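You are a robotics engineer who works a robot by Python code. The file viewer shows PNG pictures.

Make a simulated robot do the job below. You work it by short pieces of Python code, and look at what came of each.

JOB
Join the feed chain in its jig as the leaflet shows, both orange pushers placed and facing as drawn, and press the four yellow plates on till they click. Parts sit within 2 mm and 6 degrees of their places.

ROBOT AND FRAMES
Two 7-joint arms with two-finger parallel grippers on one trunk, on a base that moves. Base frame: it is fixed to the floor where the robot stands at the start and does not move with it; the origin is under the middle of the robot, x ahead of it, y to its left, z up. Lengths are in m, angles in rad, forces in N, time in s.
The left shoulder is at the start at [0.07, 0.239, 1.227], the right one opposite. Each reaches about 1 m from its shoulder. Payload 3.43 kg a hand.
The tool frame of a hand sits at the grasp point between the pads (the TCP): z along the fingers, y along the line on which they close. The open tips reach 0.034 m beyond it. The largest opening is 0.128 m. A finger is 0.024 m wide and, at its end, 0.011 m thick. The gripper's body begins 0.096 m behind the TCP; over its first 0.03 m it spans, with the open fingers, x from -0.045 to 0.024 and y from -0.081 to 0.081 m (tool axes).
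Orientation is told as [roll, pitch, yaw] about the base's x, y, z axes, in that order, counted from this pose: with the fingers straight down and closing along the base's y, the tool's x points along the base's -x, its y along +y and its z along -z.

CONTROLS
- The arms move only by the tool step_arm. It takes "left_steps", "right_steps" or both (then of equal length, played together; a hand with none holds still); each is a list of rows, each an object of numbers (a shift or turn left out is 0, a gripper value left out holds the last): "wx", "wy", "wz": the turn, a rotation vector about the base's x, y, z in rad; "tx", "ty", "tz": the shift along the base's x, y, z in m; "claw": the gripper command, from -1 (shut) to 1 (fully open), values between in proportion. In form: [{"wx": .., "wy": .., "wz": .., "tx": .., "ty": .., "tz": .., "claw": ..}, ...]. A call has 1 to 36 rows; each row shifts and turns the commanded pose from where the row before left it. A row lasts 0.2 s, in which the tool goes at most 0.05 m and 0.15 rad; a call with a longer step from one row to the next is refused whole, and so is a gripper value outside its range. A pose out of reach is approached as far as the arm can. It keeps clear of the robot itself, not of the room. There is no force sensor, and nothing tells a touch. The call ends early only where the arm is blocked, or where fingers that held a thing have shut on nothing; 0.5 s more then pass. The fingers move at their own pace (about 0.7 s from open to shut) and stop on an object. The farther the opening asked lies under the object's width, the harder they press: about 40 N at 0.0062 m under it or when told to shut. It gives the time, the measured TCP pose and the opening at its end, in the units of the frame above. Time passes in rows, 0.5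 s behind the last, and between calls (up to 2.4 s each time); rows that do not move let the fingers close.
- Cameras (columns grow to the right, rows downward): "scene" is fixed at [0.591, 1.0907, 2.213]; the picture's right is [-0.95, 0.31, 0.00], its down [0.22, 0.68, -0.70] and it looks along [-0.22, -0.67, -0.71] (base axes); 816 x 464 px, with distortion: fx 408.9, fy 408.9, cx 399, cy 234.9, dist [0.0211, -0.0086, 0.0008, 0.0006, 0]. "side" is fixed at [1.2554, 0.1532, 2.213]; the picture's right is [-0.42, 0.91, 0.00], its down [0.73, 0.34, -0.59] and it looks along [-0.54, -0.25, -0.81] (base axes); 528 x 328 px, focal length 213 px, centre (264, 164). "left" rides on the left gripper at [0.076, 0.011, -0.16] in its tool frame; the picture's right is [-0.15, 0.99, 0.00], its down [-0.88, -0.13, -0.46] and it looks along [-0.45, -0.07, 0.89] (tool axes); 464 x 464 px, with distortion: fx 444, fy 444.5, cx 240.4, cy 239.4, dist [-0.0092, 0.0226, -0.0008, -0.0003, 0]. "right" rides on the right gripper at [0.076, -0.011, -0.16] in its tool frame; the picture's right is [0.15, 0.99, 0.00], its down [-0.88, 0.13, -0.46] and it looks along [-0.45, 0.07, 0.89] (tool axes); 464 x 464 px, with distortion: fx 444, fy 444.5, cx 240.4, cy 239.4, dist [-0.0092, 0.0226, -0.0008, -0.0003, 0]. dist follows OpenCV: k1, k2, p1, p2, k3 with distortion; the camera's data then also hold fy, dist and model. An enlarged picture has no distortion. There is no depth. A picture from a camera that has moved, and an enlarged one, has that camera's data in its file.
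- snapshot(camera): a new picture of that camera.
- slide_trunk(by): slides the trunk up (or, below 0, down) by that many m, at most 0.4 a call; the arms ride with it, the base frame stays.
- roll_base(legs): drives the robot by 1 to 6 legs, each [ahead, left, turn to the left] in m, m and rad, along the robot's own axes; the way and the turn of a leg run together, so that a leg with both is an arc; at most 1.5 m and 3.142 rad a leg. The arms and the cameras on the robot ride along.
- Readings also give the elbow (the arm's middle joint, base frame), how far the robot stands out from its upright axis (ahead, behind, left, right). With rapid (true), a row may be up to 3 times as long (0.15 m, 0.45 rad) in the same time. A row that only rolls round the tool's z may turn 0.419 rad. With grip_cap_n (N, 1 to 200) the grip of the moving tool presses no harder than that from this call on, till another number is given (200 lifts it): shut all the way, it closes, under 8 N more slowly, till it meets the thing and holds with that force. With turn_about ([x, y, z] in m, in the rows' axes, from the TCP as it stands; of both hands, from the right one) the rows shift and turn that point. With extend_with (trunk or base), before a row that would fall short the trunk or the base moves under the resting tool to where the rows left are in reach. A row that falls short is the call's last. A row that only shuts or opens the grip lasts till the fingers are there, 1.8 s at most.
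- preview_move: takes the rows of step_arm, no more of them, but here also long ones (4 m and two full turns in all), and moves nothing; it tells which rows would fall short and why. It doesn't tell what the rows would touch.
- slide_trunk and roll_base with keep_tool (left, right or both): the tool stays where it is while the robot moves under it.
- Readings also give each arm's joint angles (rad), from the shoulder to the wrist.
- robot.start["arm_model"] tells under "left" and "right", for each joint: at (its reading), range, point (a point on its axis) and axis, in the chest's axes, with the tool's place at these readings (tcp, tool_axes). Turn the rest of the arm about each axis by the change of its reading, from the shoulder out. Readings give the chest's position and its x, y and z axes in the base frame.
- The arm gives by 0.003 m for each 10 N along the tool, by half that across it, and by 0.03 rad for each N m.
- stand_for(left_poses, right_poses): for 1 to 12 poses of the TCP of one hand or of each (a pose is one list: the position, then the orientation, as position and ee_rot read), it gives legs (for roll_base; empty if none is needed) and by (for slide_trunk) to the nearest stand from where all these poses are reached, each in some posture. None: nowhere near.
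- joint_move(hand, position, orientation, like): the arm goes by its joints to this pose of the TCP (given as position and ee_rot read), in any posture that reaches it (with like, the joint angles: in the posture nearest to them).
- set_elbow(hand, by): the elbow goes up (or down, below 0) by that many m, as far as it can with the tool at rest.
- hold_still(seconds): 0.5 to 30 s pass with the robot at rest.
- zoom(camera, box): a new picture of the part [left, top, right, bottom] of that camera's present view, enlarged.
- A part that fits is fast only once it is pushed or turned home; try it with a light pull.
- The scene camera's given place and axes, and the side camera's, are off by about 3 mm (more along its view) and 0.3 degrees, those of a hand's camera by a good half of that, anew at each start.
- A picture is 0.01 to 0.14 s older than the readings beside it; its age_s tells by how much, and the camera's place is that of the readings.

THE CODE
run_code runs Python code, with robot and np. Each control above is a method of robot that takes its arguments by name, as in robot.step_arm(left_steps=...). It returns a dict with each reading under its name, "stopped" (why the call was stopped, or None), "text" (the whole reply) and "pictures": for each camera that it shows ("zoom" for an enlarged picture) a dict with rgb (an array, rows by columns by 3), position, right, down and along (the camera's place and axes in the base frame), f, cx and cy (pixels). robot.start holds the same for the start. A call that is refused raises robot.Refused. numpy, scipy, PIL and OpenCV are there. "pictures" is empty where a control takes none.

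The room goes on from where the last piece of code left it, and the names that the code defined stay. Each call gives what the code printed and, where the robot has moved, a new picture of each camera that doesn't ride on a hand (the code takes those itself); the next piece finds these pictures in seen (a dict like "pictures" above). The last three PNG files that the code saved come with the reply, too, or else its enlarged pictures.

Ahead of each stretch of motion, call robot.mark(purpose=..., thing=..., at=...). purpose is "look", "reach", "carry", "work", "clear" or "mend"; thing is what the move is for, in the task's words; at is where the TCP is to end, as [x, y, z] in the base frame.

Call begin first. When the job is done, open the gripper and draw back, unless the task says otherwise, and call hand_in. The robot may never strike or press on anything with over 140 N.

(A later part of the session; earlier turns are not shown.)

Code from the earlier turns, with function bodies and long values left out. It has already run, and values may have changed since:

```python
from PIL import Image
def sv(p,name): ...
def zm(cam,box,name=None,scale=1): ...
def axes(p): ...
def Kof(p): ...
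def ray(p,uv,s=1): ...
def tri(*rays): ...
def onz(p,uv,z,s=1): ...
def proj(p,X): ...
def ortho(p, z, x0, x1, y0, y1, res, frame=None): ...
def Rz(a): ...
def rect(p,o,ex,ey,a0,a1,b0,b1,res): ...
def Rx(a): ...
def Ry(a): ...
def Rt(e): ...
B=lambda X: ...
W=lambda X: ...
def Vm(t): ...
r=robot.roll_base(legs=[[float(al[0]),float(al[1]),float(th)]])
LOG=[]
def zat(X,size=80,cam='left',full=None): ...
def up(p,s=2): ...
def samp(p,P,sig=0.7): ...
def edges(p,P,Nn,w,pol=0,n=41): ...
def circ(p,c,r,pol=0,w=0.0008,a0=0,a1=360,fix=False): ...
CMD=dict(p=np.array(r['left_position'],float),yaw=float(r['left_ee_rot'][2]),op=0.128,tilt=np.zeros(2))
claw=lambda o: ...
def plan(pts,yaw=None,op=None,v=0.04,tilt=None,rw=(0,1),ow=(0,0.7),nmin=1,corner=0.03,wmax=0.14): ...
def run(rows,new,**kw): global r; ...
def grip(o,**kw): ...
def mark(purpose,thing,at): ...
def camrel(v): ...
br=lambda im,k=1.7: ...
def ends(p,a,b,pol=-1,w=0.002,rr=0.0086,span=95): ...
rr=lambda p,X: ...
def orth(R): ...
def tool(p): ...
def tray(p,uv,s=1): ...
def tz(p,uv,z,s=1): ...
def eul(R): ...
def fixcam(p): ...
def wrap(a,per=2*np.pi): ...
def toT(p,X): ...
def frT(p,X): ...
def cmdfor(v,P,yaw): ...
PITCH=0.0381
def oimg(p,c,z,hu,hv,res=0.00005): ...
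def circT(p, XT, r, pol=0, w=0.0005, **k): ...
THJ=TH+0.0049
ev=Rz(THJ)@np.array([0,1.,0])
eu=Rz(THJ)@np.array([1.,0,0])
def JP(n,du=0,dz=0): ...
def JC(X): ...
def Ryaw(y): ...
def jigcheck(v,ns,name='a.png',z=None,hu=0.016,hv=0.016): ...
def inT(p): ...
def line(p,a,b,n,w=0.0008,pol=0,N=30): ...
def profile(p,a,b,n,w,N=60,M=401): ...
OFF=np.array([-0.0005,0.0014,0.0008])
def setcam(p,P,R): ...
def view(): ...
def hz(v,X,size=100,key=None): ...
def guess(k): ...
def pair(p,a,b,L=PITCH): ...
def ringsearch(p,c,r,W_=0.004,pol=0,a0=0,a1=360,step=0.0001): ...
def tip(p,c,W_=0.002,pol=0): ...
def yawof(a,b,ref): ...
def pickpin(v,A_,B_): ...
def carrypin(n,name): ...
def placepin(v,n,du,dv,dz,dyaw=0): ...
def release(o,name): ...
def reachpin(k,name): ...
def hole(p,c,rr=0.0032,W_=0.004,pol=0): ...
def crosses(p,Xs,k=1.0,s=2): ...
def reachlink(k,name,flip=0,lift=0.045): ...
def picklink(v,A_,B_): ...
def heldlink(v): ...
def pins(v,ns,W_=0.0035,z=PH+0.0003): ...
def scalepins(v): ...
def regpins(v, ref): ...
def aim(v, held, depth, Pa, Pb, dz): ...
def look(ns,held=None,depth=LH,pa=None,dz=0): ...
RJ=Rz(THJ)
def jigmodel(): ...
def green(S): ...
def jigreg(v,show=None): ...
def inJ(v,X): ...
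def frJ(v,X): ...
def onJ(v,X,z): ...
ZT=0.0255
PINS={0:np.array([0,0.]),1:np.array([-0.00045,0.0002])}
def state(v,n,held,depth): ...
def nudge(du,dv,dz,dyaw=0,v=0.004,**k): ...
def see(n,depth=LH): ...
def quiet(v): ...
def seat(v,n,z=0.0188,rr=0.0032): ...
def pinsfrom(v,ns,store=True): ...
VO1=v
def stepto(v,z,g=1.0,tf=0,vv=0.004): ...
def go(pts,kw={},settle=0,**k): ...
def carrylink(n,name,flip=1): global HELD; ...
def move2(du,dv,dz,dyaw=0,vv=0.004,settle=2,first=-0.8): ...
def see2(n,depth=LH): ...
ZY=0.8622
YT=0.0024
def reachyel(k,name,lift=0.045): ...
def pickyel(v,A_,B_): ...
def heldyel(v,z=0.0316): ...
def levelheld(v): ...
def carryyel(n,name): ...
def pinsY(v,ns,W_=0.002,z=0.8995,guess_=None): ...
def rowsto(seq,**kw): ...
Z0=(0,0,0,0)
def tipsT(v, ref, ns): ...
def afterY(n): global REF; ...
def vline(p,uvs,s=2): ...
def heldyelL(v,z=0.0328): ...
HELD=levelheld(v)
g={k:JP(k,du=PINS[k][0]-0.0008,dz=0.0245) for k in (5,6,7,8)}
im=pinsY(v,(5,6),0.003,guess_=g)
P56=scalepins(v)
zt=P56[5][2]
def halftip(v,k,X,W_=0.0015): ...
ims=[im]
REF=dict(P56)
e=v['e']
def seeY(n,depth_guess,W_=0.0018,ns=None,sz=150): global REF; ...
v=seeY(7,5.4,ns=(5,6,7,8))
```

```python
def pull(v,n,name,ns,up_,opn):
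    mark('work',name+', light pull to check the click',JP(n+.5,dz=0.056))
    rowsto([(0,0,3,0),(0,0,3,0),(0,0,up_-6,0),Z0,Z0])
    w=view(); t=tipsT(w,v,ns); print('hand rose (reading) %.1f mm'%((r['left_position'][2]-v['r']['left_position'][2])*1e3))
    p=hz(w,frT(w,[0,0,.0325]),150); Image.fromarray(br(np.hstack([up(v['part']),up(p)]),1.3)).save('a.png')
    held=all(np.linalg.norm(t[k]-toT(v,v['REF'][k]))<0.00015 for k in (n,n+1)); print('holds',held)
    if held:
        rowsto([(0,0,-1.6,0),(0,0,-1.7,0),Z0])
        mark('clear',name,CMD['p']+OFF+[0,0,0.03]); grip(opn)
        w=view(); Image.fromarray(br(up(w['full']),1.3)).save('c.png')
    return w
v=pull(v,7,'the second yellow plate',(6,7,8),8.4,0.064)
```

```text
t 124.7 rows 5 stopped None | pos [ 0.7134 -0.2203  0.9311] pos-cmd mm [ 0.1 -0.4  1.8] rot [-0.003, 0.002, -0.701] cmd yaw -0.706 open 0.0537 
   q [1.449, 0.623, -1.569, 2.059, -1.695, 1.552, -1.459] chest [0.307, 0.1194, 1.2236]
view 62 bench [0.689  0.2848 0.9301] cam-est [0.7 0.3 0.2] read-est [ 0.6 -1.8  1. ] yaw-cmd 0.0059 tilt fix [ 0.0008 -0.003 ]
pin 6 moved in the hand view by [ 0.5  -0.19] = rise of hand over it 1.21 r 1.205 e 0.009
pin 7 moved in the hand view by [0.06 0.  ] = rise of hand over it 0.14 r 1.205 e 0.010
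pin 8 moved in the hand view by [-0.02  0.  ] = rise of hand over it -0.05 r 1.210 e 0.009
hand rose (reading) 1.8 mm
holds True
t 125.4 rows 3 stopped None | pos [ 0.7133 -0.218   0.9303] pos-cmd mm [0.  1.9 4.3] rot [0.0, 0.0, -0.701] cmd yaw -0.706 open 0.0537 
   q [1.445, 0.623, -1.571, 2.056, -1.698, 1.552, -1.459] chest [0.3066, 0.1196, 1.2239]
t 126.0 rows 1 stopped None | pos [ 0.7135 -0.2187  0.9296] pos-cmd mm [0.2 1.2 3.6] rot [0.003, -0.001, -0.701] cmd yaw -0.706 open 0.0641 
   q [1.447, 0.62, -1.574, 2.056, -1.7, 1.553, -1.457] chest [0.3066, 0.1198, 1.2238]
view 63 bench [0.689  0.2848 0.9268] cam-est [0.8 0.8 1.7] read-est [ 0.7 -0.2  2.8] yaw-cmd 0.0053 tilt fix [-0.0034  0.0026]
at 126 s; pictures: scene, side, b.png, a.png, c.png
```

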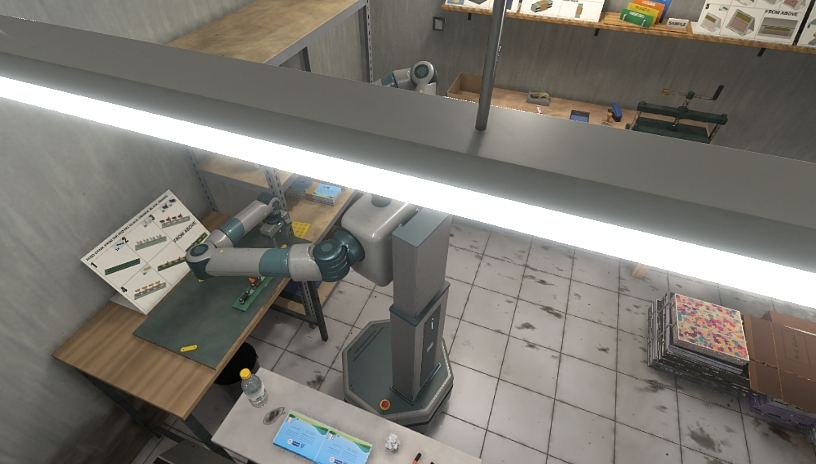

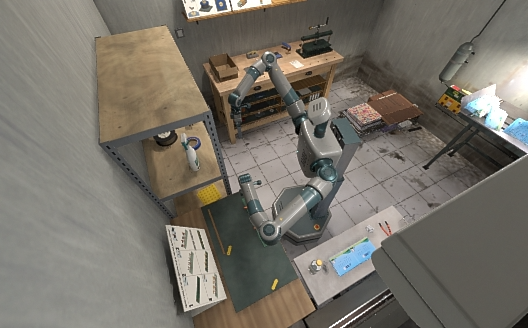

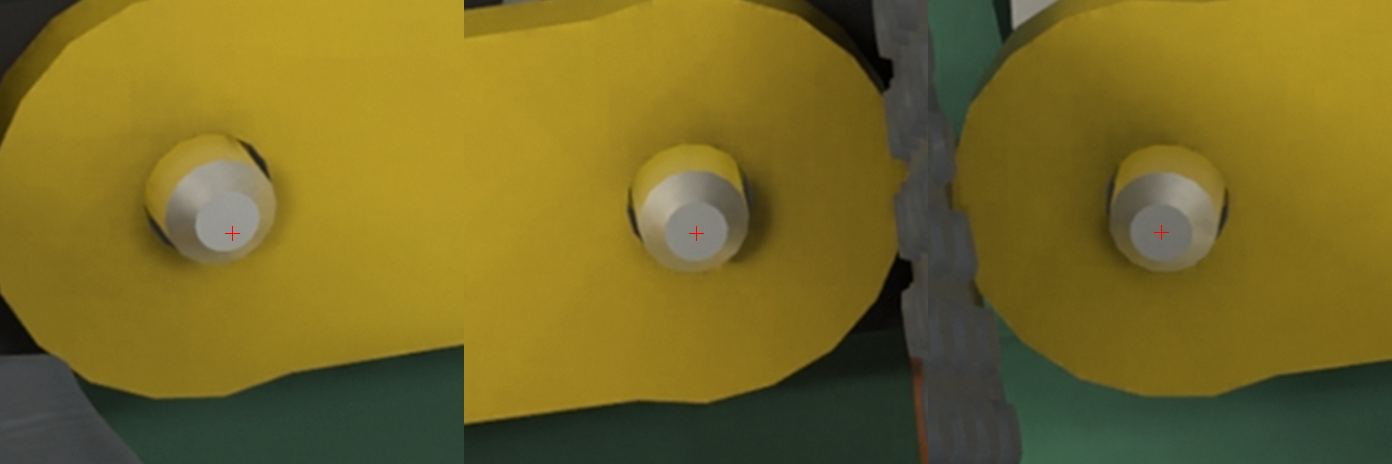

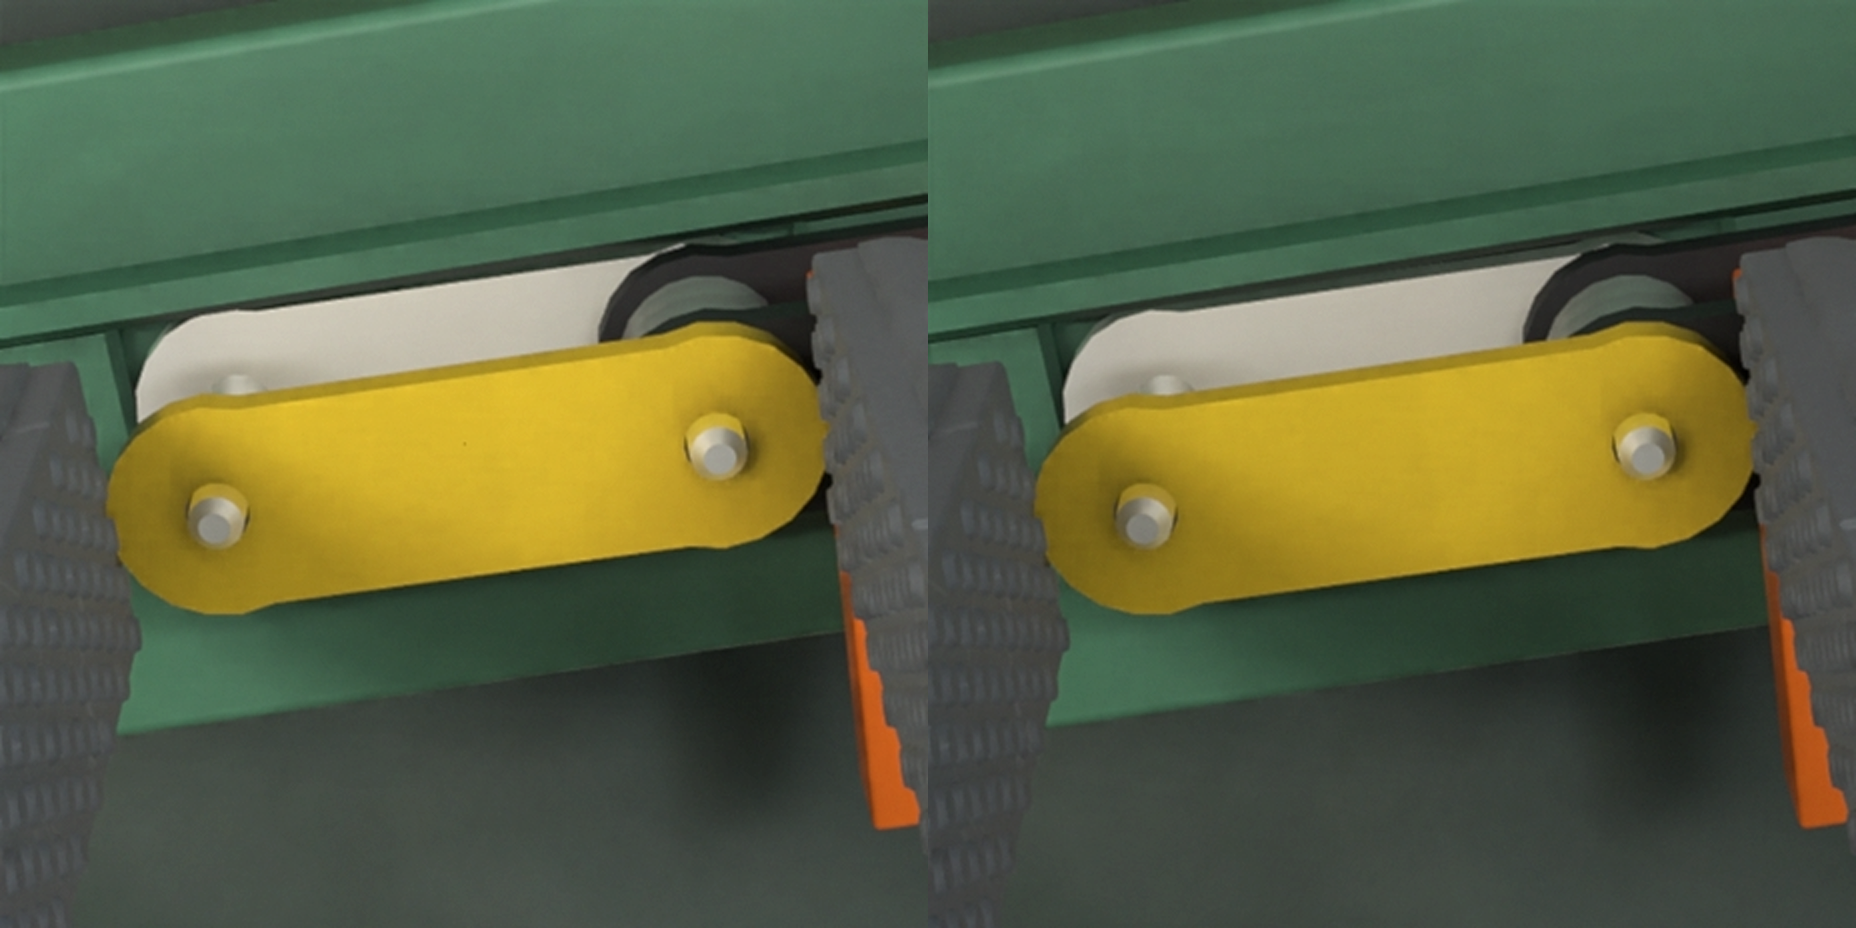

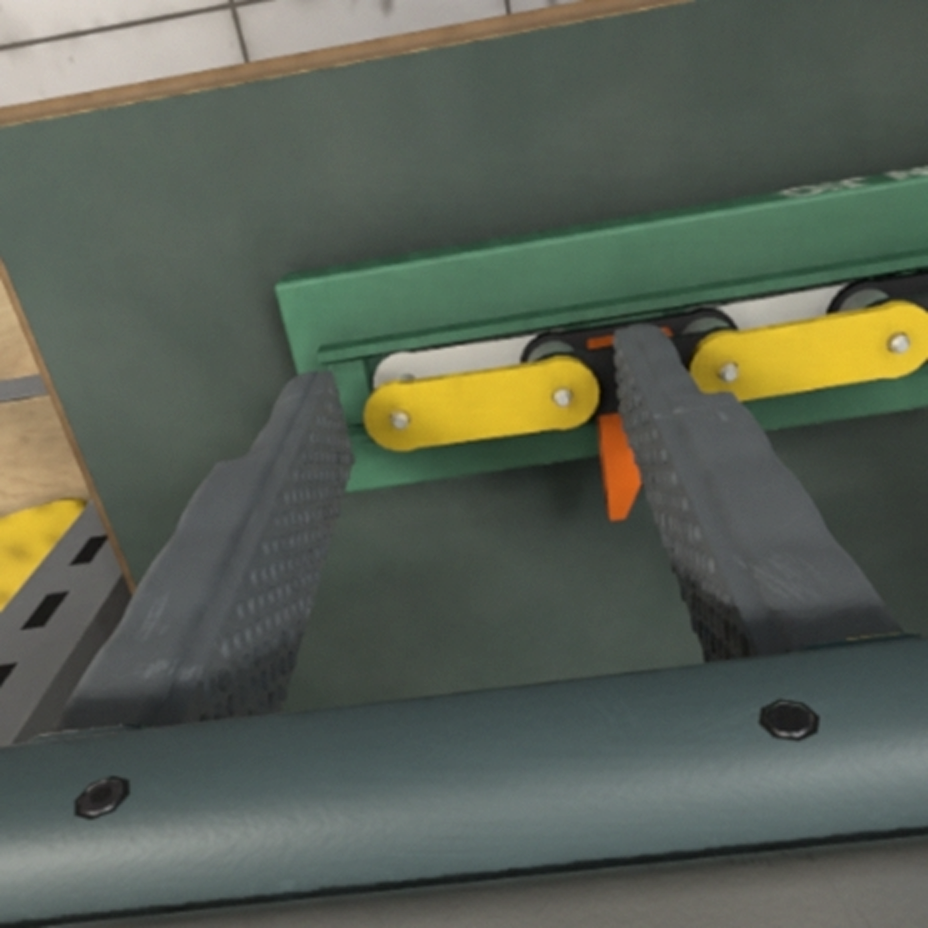

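```python
f=VO1['full']; p=VO1['Y3']
a=hole(p,onz(f,(418,519),0.8617,2),0.0024,0.001,1); b=hole(p,onz(f,(516,593),0.8617,2),0.0024,0.001,1); a,b=a[0],b[0]; print(B(a),B(b),np.linalg.norm(a-b),B(guess('Y3')[0]))
c=(a+b)/2; d=(b-a)/np.linalg.norm(b-a); nn=np.cross(d,[0,0,1])
for uv in [(487,637),(400,628),(300,617),(486,673)]:
    X=onz(f,uv,0.8593,2); print(B(X),'along %.1f across %.1f'%((X-c)@d*1e3,(X-c)@nn*1e3))
```

```text
[0.9053 0.5042 0.8617] [0.9272 0.5354 0.8617] 0.03810043525568384 [0.9157 0.519  0.8628]
[0.9457 0.5289 0.8593] along 24.4 across 18.9
[0.9455 0.5019 0.8593] along 2.1 across 34.3
[0.9451 0.4712 0.8593] along -23.3 across 51.5
[0.9597 0.5303 0.8593] along 33.5 across 29.6
at 126 s; pictures: none, as the robot has not moved
```

```python
def reachyel(k,name,lift=0.028,op=0.03):
    c,ang=guess(k); hov=np.r_[c[:2],0.912]-OFF
    mark('reach',name,np.r_[c[:2],0.895])
    go([CMD['p']+[0,0,lift],hov+[0,0,0.034],hov],yaw=ang+np.pi/2,v=0.048,rw=(0.2,0.9),corner=0.02,op=op,ow=(0.3,0.8),settle=1)
    v=view(); c=np.r_[c[:2],ZY]; p=hz(v,c,135,'part')
    d=Rz(ang)@np.array([0,PITCH/2,0])
    ta=hole(p,c-d,0.0024,pol=1); tb=hole(p,c+d,0.0024,pol=1); A_,B_=pair(p,ta[0],tb[0]); print(ta[1:],tb[1:],A_,B_)
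    Image.fromarray(np.hstack([up(v['full']),crosses(p,(A_,B_),1.1)])).save('a.png'); return v,A_,B_
v,A_,B_=reachyel('Y3','the third yellow plate',op=0.024)
```

```text
t 129.6 rows 15 stopped None | pos [ 1.0369 -0.1812  0.9135] pos-cmd mm [-0.3  2.1  2.3] rot [-0.004, -0.002, 0.271] cmd yaw 0.274 open 0.0238 
   q [1.428, 0.89, -1.534, 1.395, -1.649, 1.477, -1.417] chest [0.3078, 0.1183, 1.2268]
view 64 bench [0.9157 0.519  0.912 ] cam-est [1.  0.5 1. ] read-est [0.2 0.7 1.5] yaw-cmd -0.0021 tilt fix [0.0026 0.0013]
(np.float64(0.0023851519658087553), 0.020010987713614897) (np.float64(0.002390847533272322), 0.01473997823373976) [ 1.018  -0.1869  0.8618] [ 1.0547 -0.1767  0.8618]
at 130 s; pictures: scene, side, a.png
```

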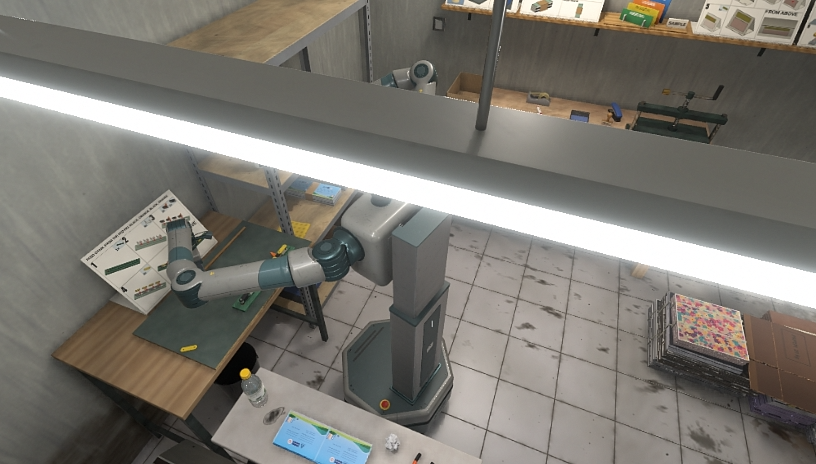

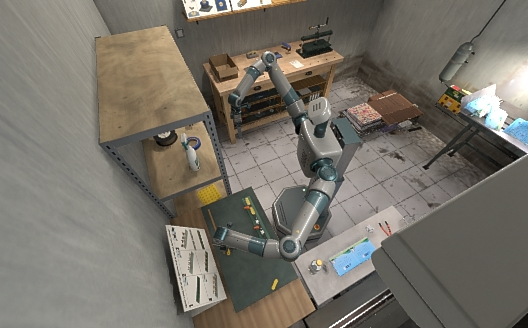

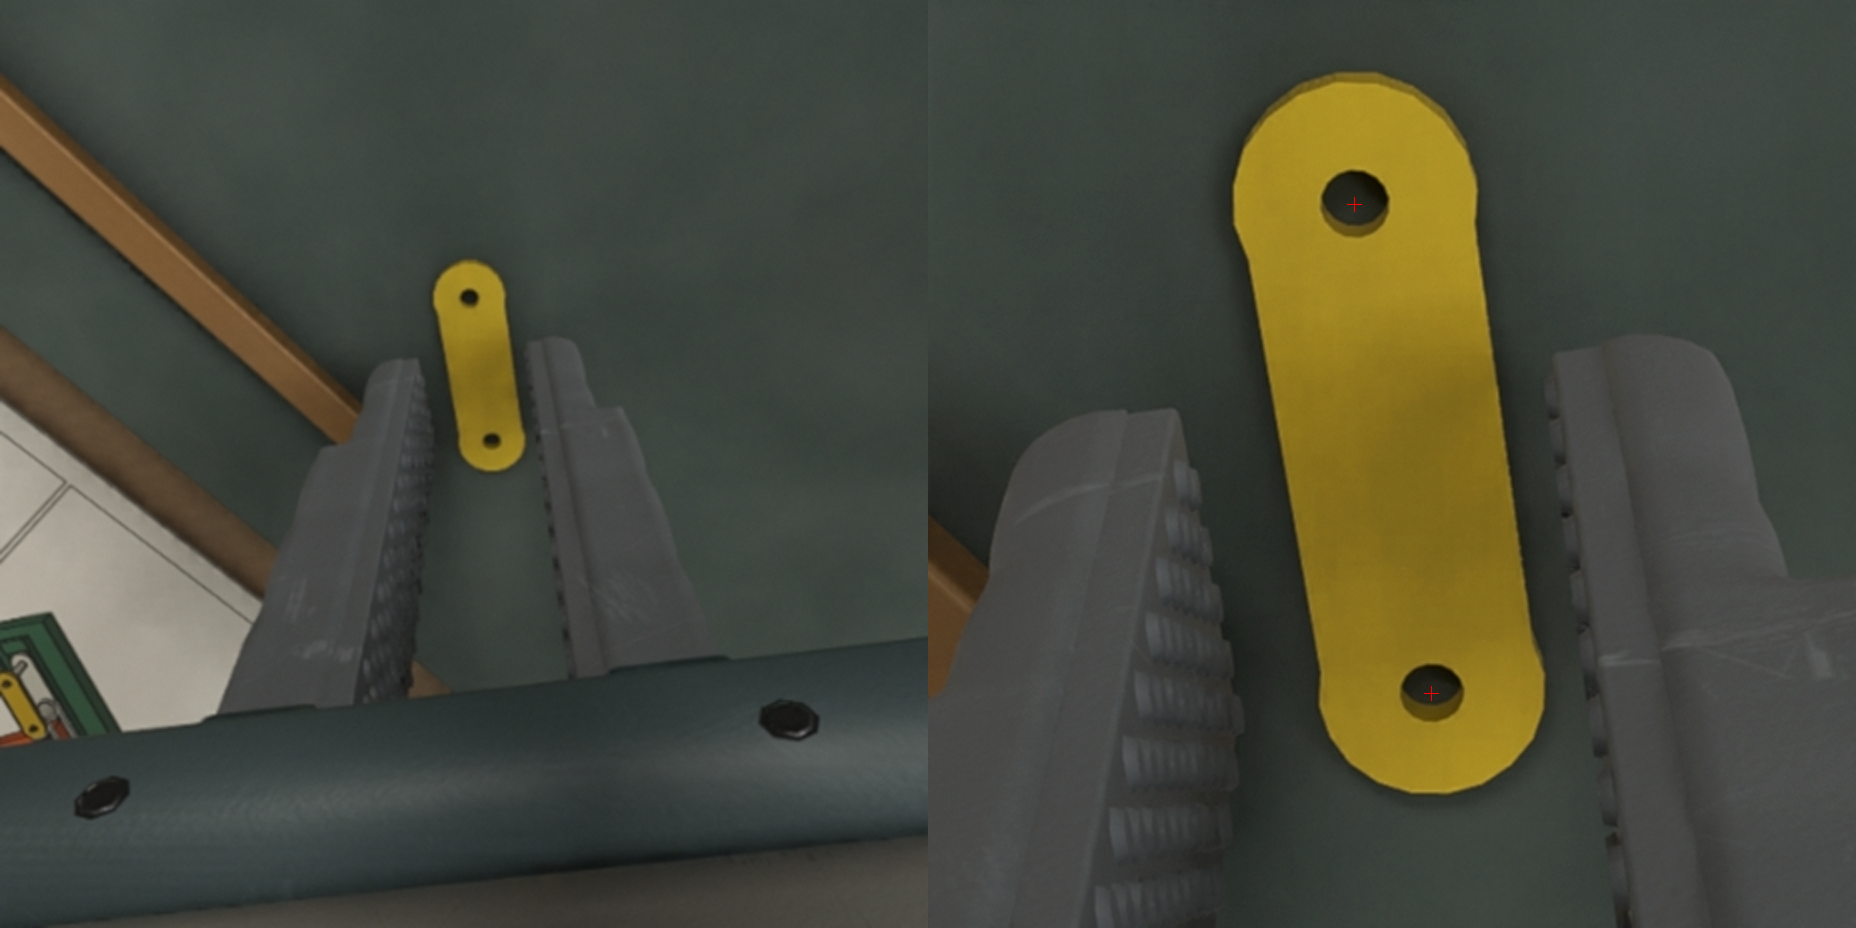

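```python
def carryyel(n,name,dy=0):
    global REF
    mark('carry',name,JP(n+.5,dz=0.054)); q=JP(n+.5,du=-0.0005+(PINS[n][0]+PINS[n+1][0])/2,dz=0.0615)-OFF+ev*(HELD[0][0]+HELD[1][0])/2
    rows,new=plan([CMD['p']+[0,0,0.056],q+[0,0,0.014],q],yaw=THJ+np.pi/2+dy,v=0.045,rw=(0.14,0.85),corner=0.02,wmax=0.148)
    pv=robot.preview_move(left_steps=rows)['text']; assert pv.startswith('every row'),pv
    run(rows+[dict(tx=0.0)]*2,new)
    REF={k:JP(k,du=x[0],dz=ZT)+x[1]*ev for k,x in PINS.items()}
def gripyel(v,A_,B_):
    global HELD
    pickyel(v,A_,B_); assert 0.0135<r['left_opening']<0.0165
    w=view(); heldyel(w,0.0326); HELD=levelheld(w); print(HELD[0]*1e3,HELD[1]*1e3); assert HELD[0][2]<0.0338
gripyel(v,A_,B_)
PINS[3][1]=0.0001; PINS[4][1]=0.0001; PINS[5][1]=0.0003
carryyel(3,'the third yellow plate onto pins 3 and 4',-0.02)
v=seeY(3,-1.5,W_=0.0025)
```

```text
move [ -0.3588   0.1092 -19.5854] -0.001065517342345279
t 130.8 rows 4 stopped None | pos [ 1.0372 -0.1803  0.8956] pos-cmd mm [0.4 2.9 4. ] rot [-0.004, -0.002, 0.271] cmd yaw 0.273 open 0.024 
   q [1.4, 0.885, -1.538, 1.384, -1.662, 1.449, -1.421] chest [0.3061, 0.1199, 1.2265]
t 131.3 rows 1 stopped None | pos [ 1.0371 -0.1808  0.8956] pos-cmd mm [0.3 2.4 4. ] rot [-0.002, -0.002, 0.271] cmd yaw 0.273 open 0.0146 
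   q [1.4, 0.883, -1.538, 1.382, -1.662, 1.449, -1.422] chest [0.3063, 0.1198, 1.2264]
view 65 bench [0.9153 0.5189 0.8924] cam-est [-0.6  1.1  3.5] read-est [0.8 1.  3.2] yaw-cmd -0.0014 tilt fix [0.0008 0.0006]
held [19.0401 -0.1042 32.6259] [-19.0599  -0.1237  32.6259] r 2.388 2.383 e 0.019 0.019
[19.0499 -0.1022 32.5937] [-19.0501  -0.1225  32.6064]
t 134.4 rows 14 stopped None | pos [ 0.8103 -0.1017  0.9346] pos-cmd mm [ 0.2  0.9 -0.5] rot [0.004, 0.004, 0.869] cmd yaw 0.866 open 0.0146 
   q [1.396, 1.004, -1.517, 2.21, -1.7, 1.548, -0.12] chest [0.3063, 0.1198, 1.2269]
view 66 bench [0.6891 0.4369 0.9359] cam-est [ 0.6 -1.2 -0.6] read-est [ 0.7 -0.5 -1.3] yaw-cmd 0.0029 tilt fix [ 0.0005 -0.0059]
pin 2 [-0.56  0.96 25.  ] r 1.226 e 0.016 True
pin 3 [-0.13  1.41 25.  ] r 1.227 e 0.011 True
pin 4 [-0.93  1.15 25.  ] r 1.221 e 0.010 True
pin 5 [-0.57  0.57 25.  ] r 1.215 e 0.008 True
reg res [0.1574 0.1217 0.229  0.1926] tip z 0.9013
error to pins u,v,z mm [ 0.0215  0.8824 -0.1284] yaw -0.0032 spacing 38.10
tip z 0.9008
at 134 s; pictures: scene, side, b.png, a.png
```

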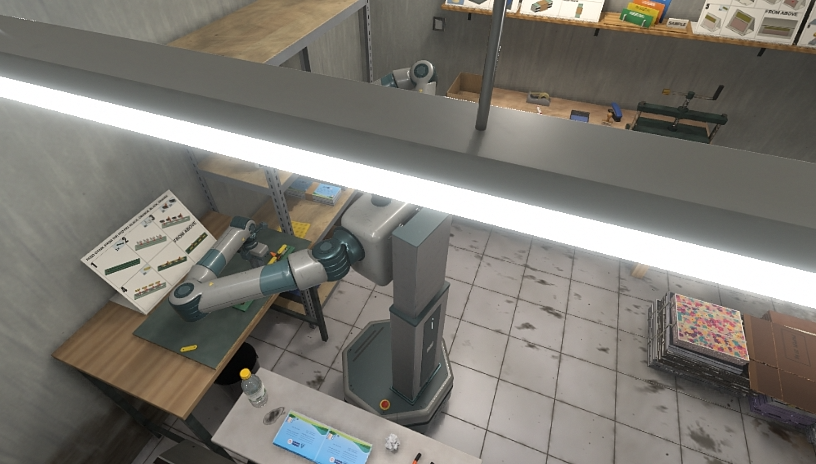

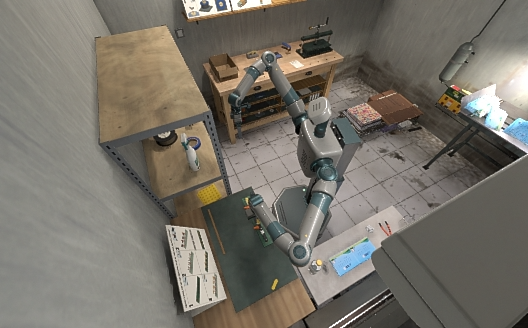

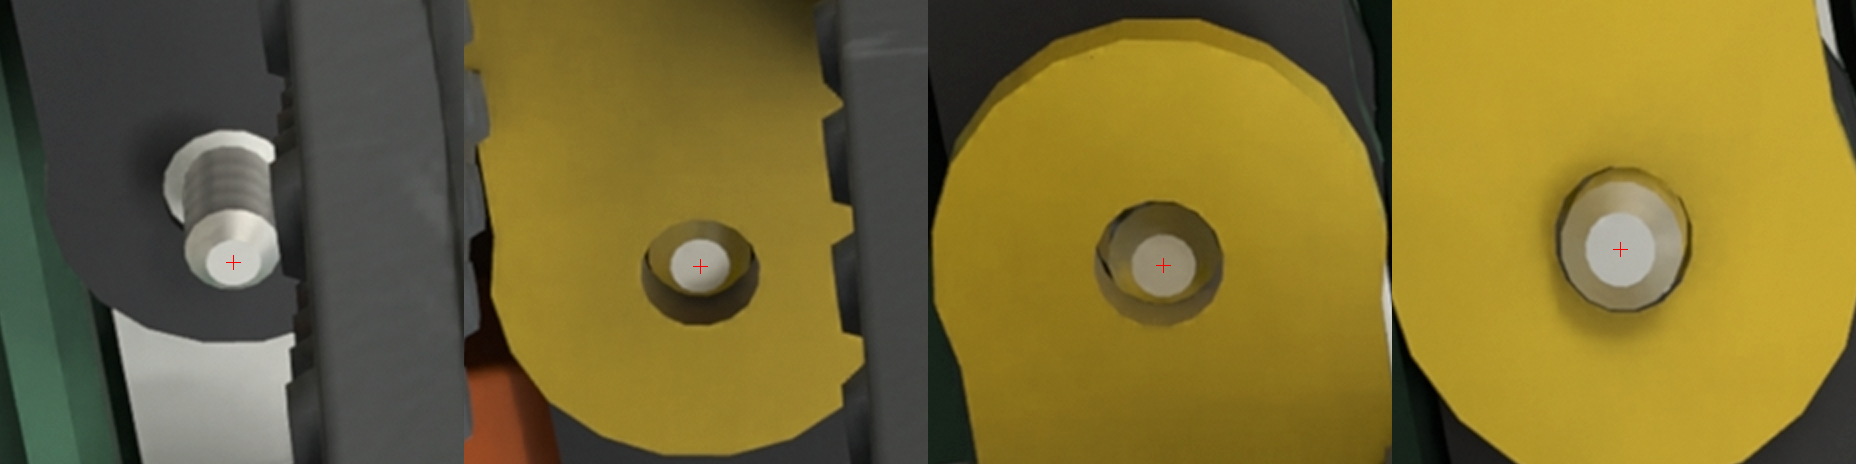

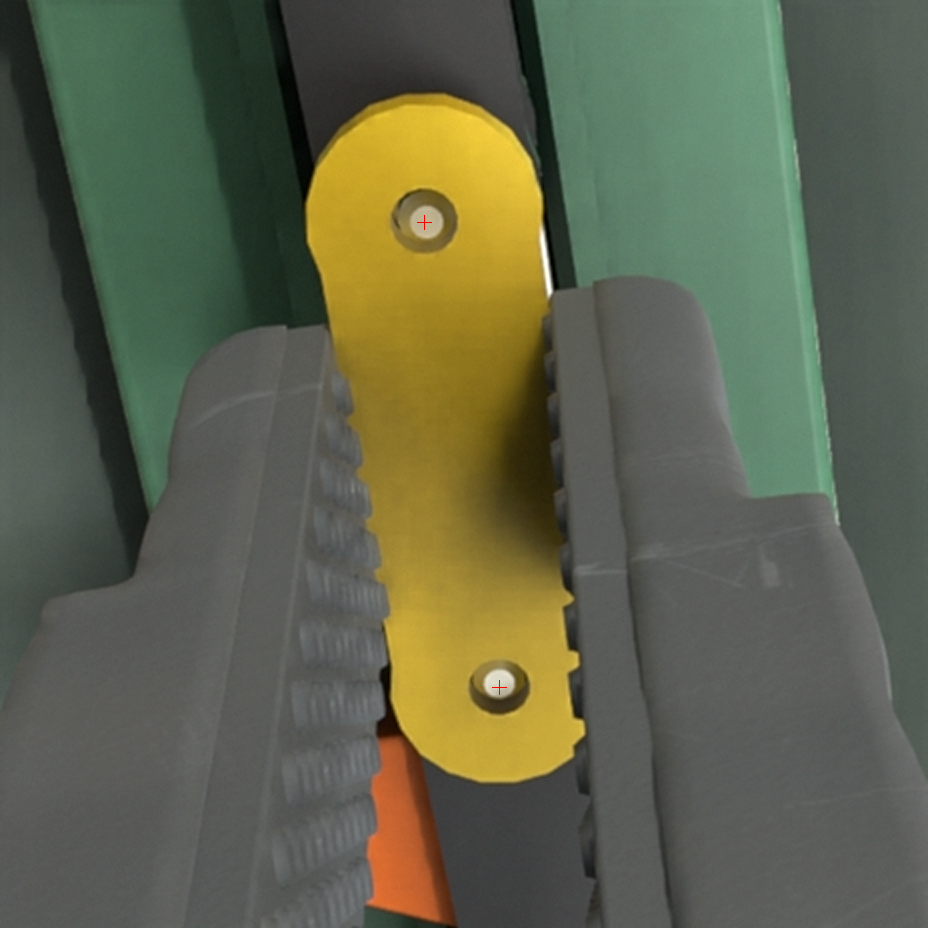

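```python
def startpress(v,n,name):
    e=v['e']; rowsto([(e[0]*.8,e[1]*.8,min(e[2]+0.3,0),v['dy']),(0,0,-1.2,0),(0,0,-2.1,0),Z0,Z0]); v=seeY(n,2.5)
    if v['e'][2]>1.5:
        zt=REF[n][2]; d=(5.4-v['e'][2]+6.4)/4
        mark('work',name+', pressed on till it clicks',JP(n+.5,dz=0.054))
        rowsto([(v['e'][0],v['e'][1],-d,0),(0,0,-d,0),(0,0,-d,0),(0,0,-d,0),Z0,Z0]); v=seeY(n,5.4); print('overdrive %.1f'%((zt-REF[n][2])*1e3))
    return v
v=startpress(v,3,'the third yellow plate')
```

```text
t 135.4 rows 5 stopped None | pos [ 0.8099 -0.1022  0.9338] pos-cmd mm [-0.7 -0.2  2. ] rot [0.004, 0.004, 0.868] cmd yaw 0.863 open 0.0146 
   q [1.391, 1.005, -1.517, 2.21, -1.705, 1.546, -0.124] chest [0.3064, 0.1197, 1.2269]
view 67 bench [0.6891 0.4376 0.9326] cam-est [-0.6 -0.8  0.2] read-est [-0.2 -1.6  1.2] yaw-cmd 0.0060 tilt fix [ 0.0009 -0.0059]
pin 2 [-0.9 -0.4 25.7] r 1.213 e 0.014 True
pin 3 [-0.49  0.48 25.7 ] r 1.209 e 0.009 True
pin 4 [-1.24  0.63 25.7 ] r 1.208 e 0.012 True
pin 5 [-0.89  0.46 25.7 ] r 1.202 e 0.007 True
reg res [0.0162 0.0273 0.0121 0.0079] tip z 0.8994
error to pins u,v,z mm [-0.2085  0.2886  1.7853] yaw -0.0019 spacing 38.10
tip z 0.8994
t 136.7 rows 6 stopped None | pos [ 0.8114 -0.1013  0.9297] pos-cmd mm [0.8 0.4 7.9] rot [0.001, 0.001, 0.87] cmd yaw 0.863 open 0.0146 
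   q [1.382, 1.005, -1.518, 2.206, -1.717, 1.541, -0.126] chest [0.3049, 0.1212, 1.2267]
view 68 bench [0.6889 0.4379 0.9226] cam-est [-0.7 -1.3  7.4] read-est [ 1.3 -1.   7.1] yaw-cmd 0.0073 tilt fix [ 0.0015 -0.0005]
pin 2 [-0.81  0.35 18.59] r 1.224 e 0.013 True
pin 3 [-0.36  0.95 18.59] r 1.211 e 0.010 True
pin 4 [-1.05  0.95 18.59] r 1.206 e 0.009 True
pin 5 [-0.69  0.63 18.59] r 1.208 e 0.007 True
reg res [0.0431 0.0561 0.0215 0.03  ] tip z 0.8932
error to pins u,v,z mm [-0.0468 -0.0029  5.4209] yaw -0.0017 spacing 38.10
tip z 0.8930
overdrive 6.4
at 137 s; pictures: scene, side, b.png, a.png
```

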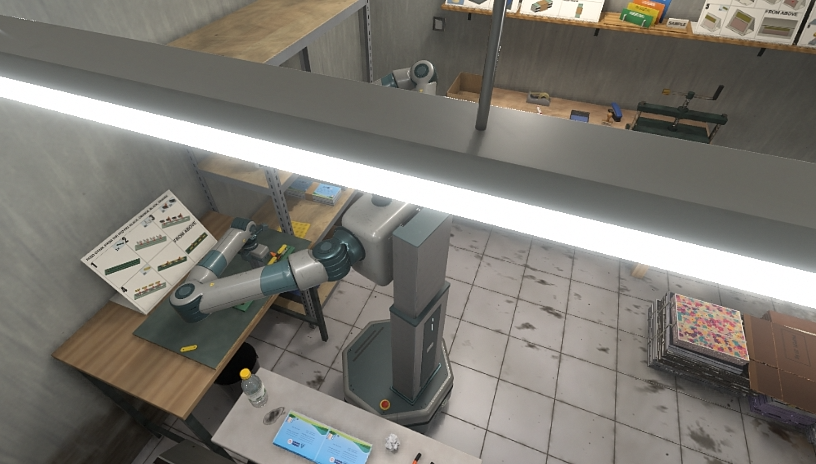

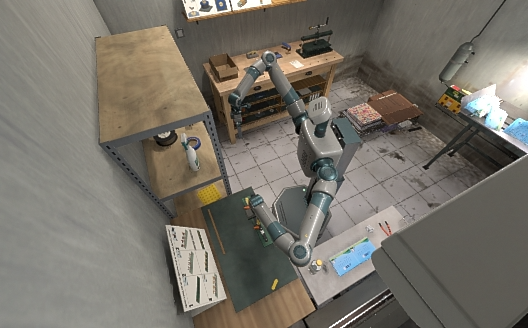

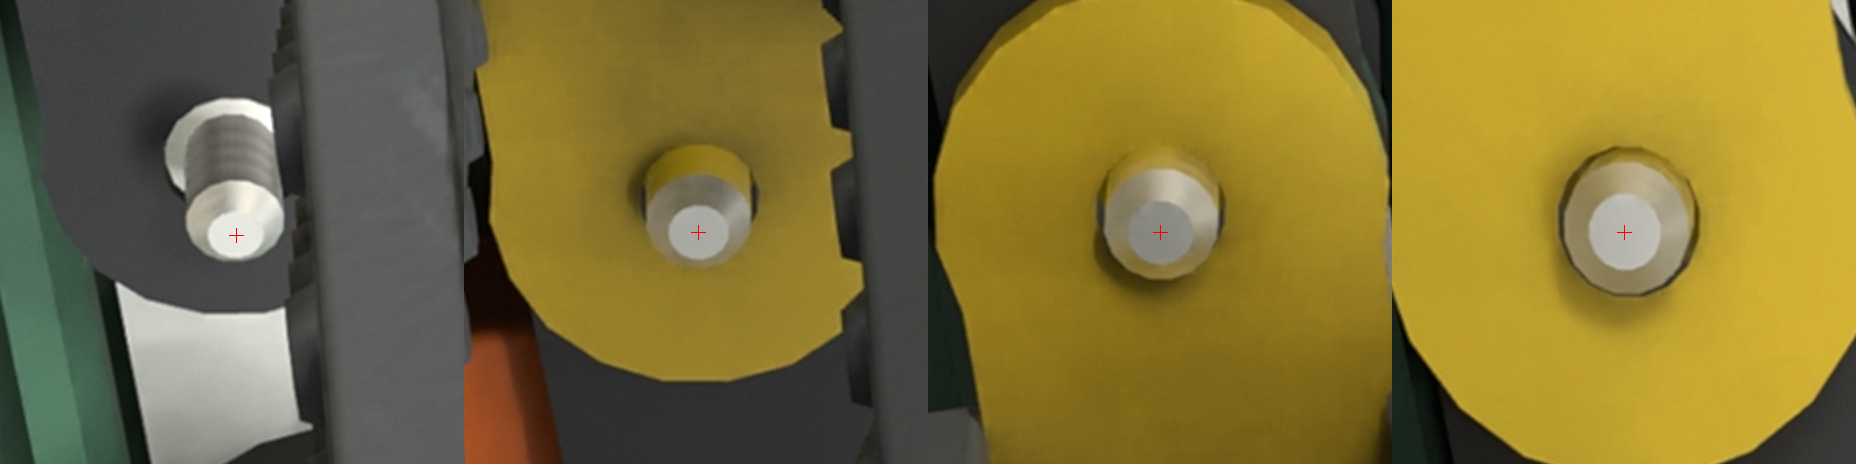

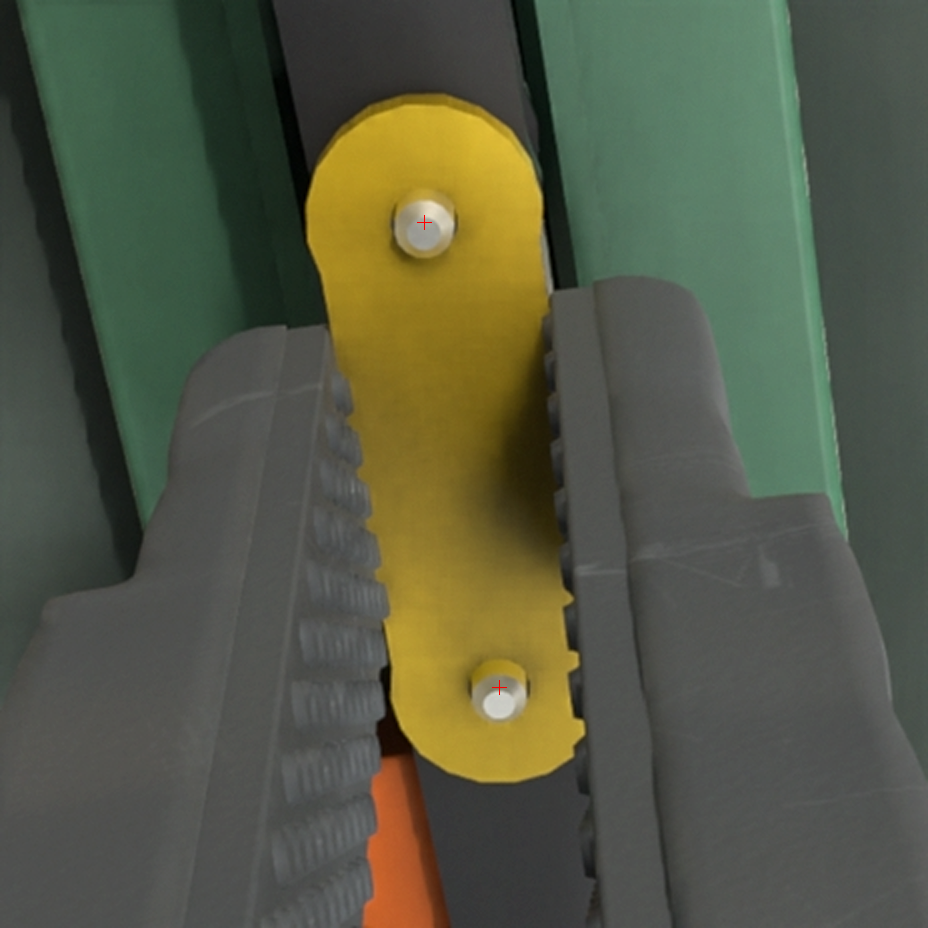

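```python
v=pull(v,3,'the third yellow plate',(2,3,4,5),9.0,0.032)
```

```text
t 137.8 rows 5 stopped None | pos [ 0.8117 -0.1011  0.9312] pos-cmd mm [1.1 0.6 0.4] rot [-0.002, 0.003, 0.87] cmd yaw 0.863 open 0.0146 
   q [1.405, 1.009, -1.539, 2.217, -1.712, 1.532, -0.113] chest [0.307, 0.1177, 1.2251]
view 69 bench [0.6889 0.4379 0.9316] cam-est [-0.5 -0.8 -2. ] read-est [ 1.6 -0.8 -0.4] yaw-cmd 0.0082 tilt fix [ 0.0042 -0.0006]
pin 2 moved in the hand view by [ 0.37 -0.17] = rise of hand over it 0.53 r 1.210 e 0.019
pin 3 moved in the hand view by [0.01 0.02] = rise of hand over it 0.03 r 1.207 e 0.010
pin 4 moved in the hand view by [-0.01 -0.02] = rise of hand over it -0.02 r 1.204 e 0.008
pin 5 moved in the hand view by [0.17 0.  ] = rise of hand over it 1.64 r 1.204 e 0.008
hand rose (reading) 1.5 mm
holds True
t 138.5 rows 3 stopped None | pos [ 0.8095 -0.1011  0.9311] pos-cmd mm [-1.1  0.6  3.6] rot [0.003, 0.004, 0.869] cmd yaw 0.863 open 0.0146 
   q [1.403, 1.007, -1.539, 2.211, -1.71, 1.531, -0.12] chest [0.3063, 0.1188, 1.2254]
t 139.1 rows 1 stopped None | pos [ 0.8115 -0.0993  0.9288] pos-cmd mm [0.9 2.4 1.3] rot [0.003, 0.004, 0.869] cmd yaw 0.863 open 0.0318 
   q [1.401, 1.007, -1.541, 2.211, -1.712, 1.531, -0.12] chest [0.3064, 0.119, 1.2253]
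view 70 bench [0.6889 0.4379 0.9283] cam-est [-0.6  0.2 -0.1] read-est [1.4 1.  0.5] yaw-cmd 0.0076 tilt fix [ 0.0019 -0.004 ]
at 139 s; pictures: scene, side, b.png, a.png, c.png
```

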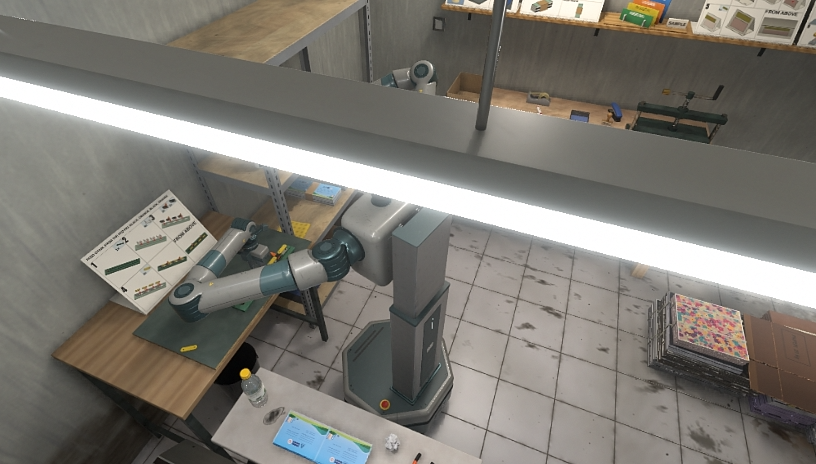

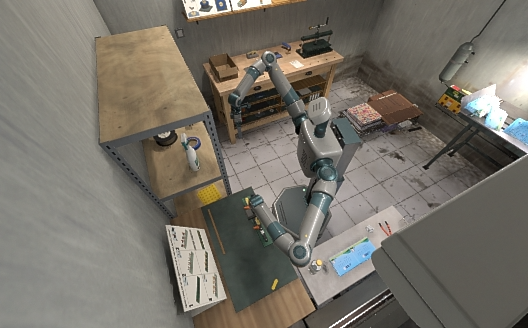

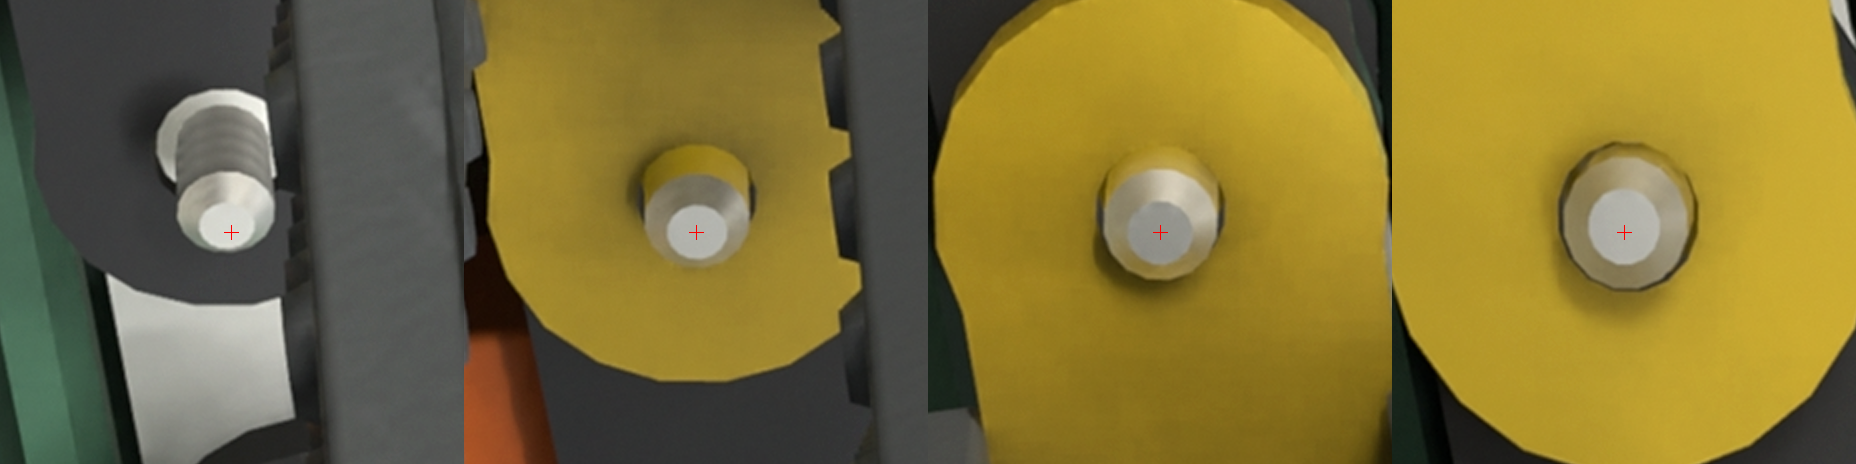

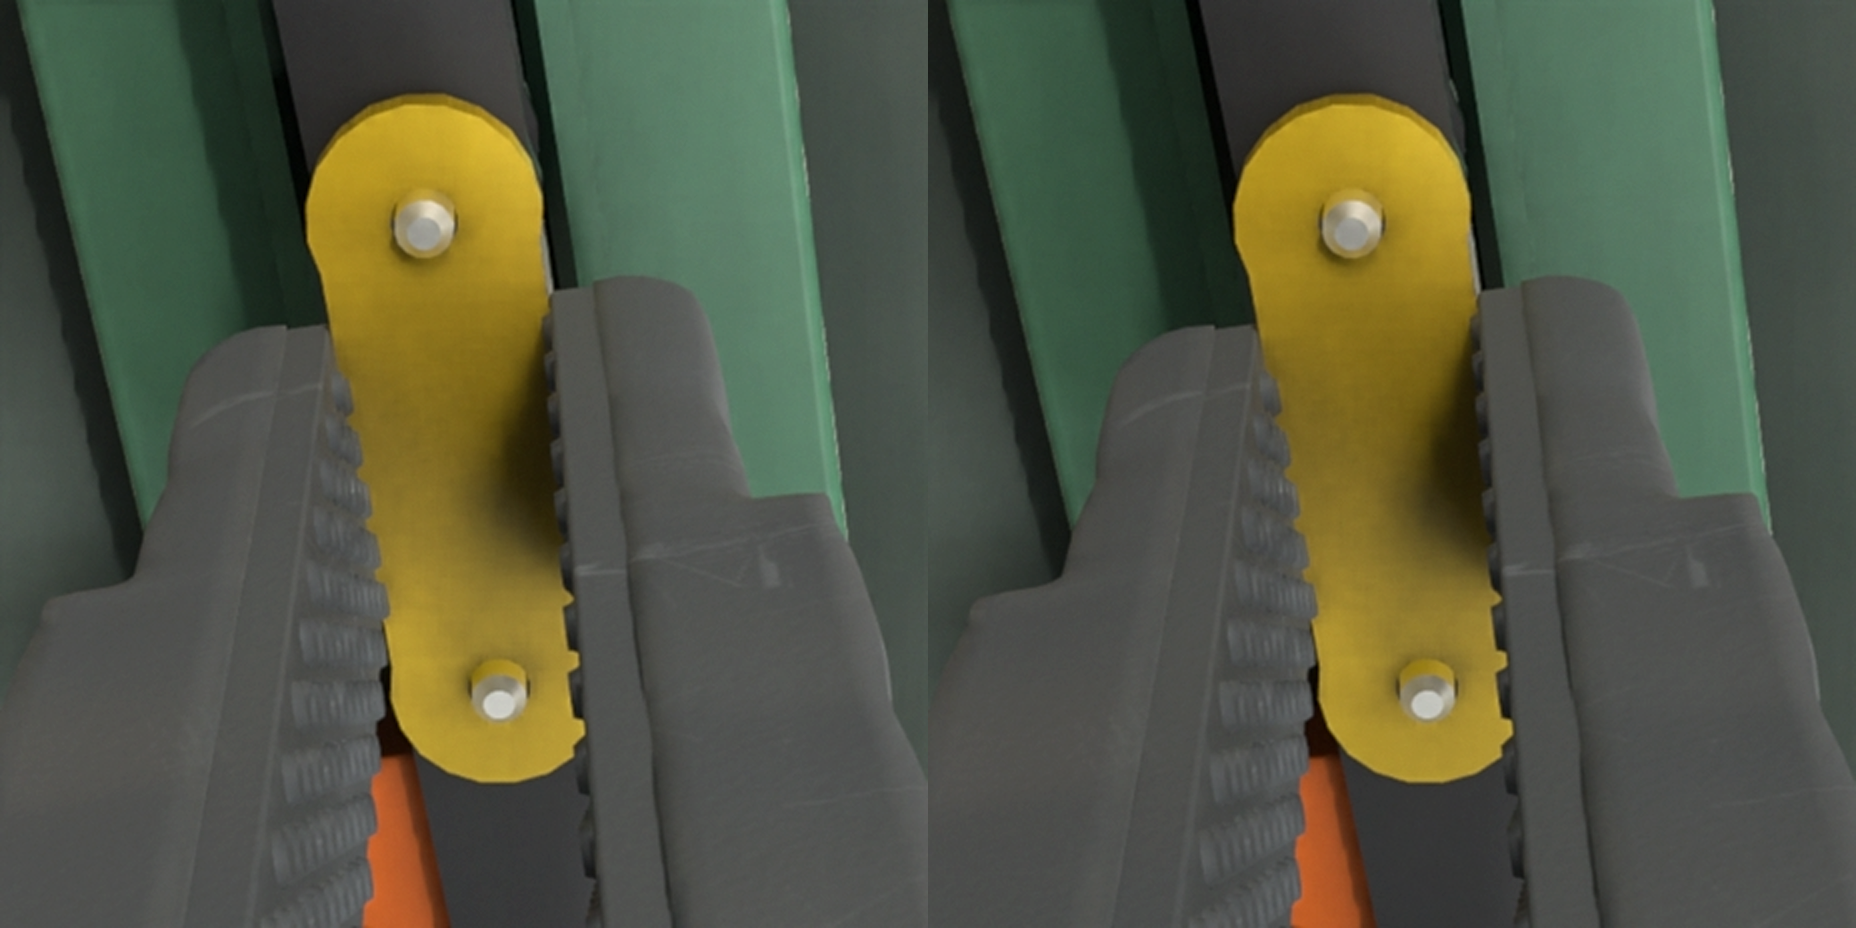

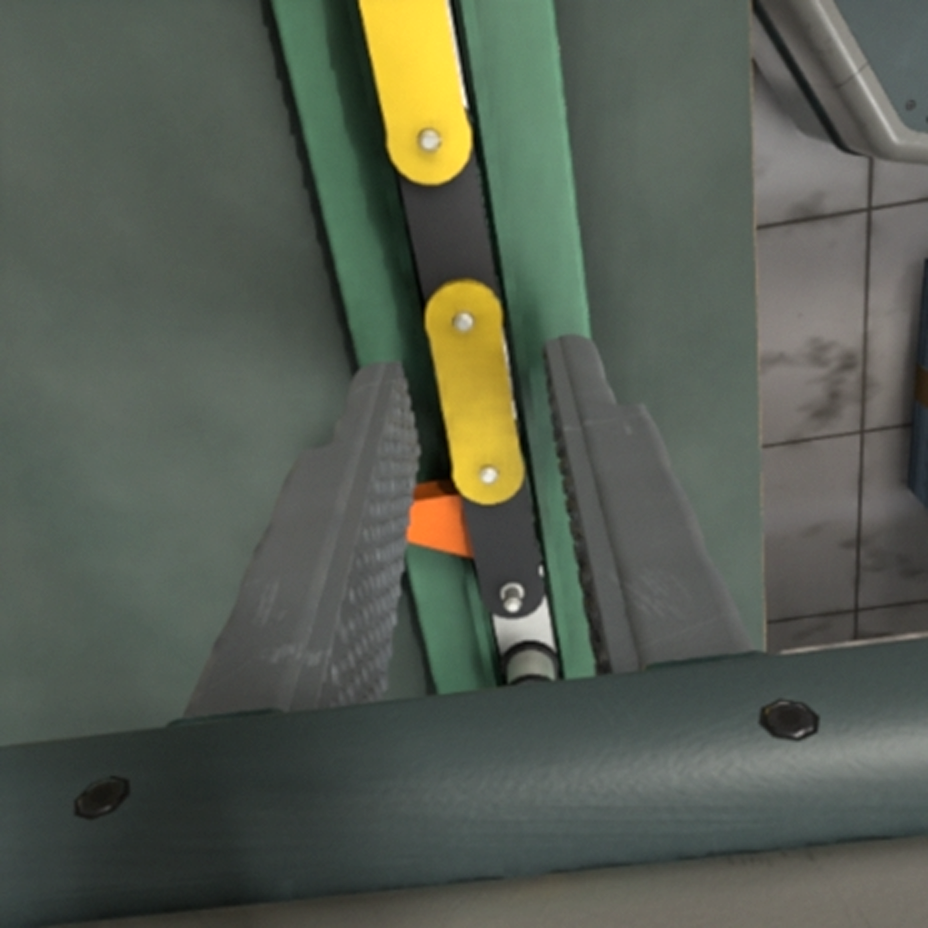

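```python
def lastpic(w): return [p for k,p in w.items() if isinstance(p,dict) and 'rgb' in p][-1]
for nm,p in (('pressed',LOG[68]['part']),('pulled',lastpic(LOG[69]))):
    q=inT(p); print(nm,[x for x in profile(q,[.018,0,.057],[.026,0,.057],[0,1,0],0.034,M=2721) if abs(x[0])>27])
```

```text
pressed [(-32.95, -87), (-30.3, 233), (-29.78, 68), (28.03, 85), (28.48, -56), (29.4, -257)]
pulled [(-32.85, -82), (-30.23, 235), (-29.68, 62), (27.8, 81), (28.23, -45), (28.73, -62), (29.18, -267)]
at 139 s; pictures: none, as the robot has not moved
```

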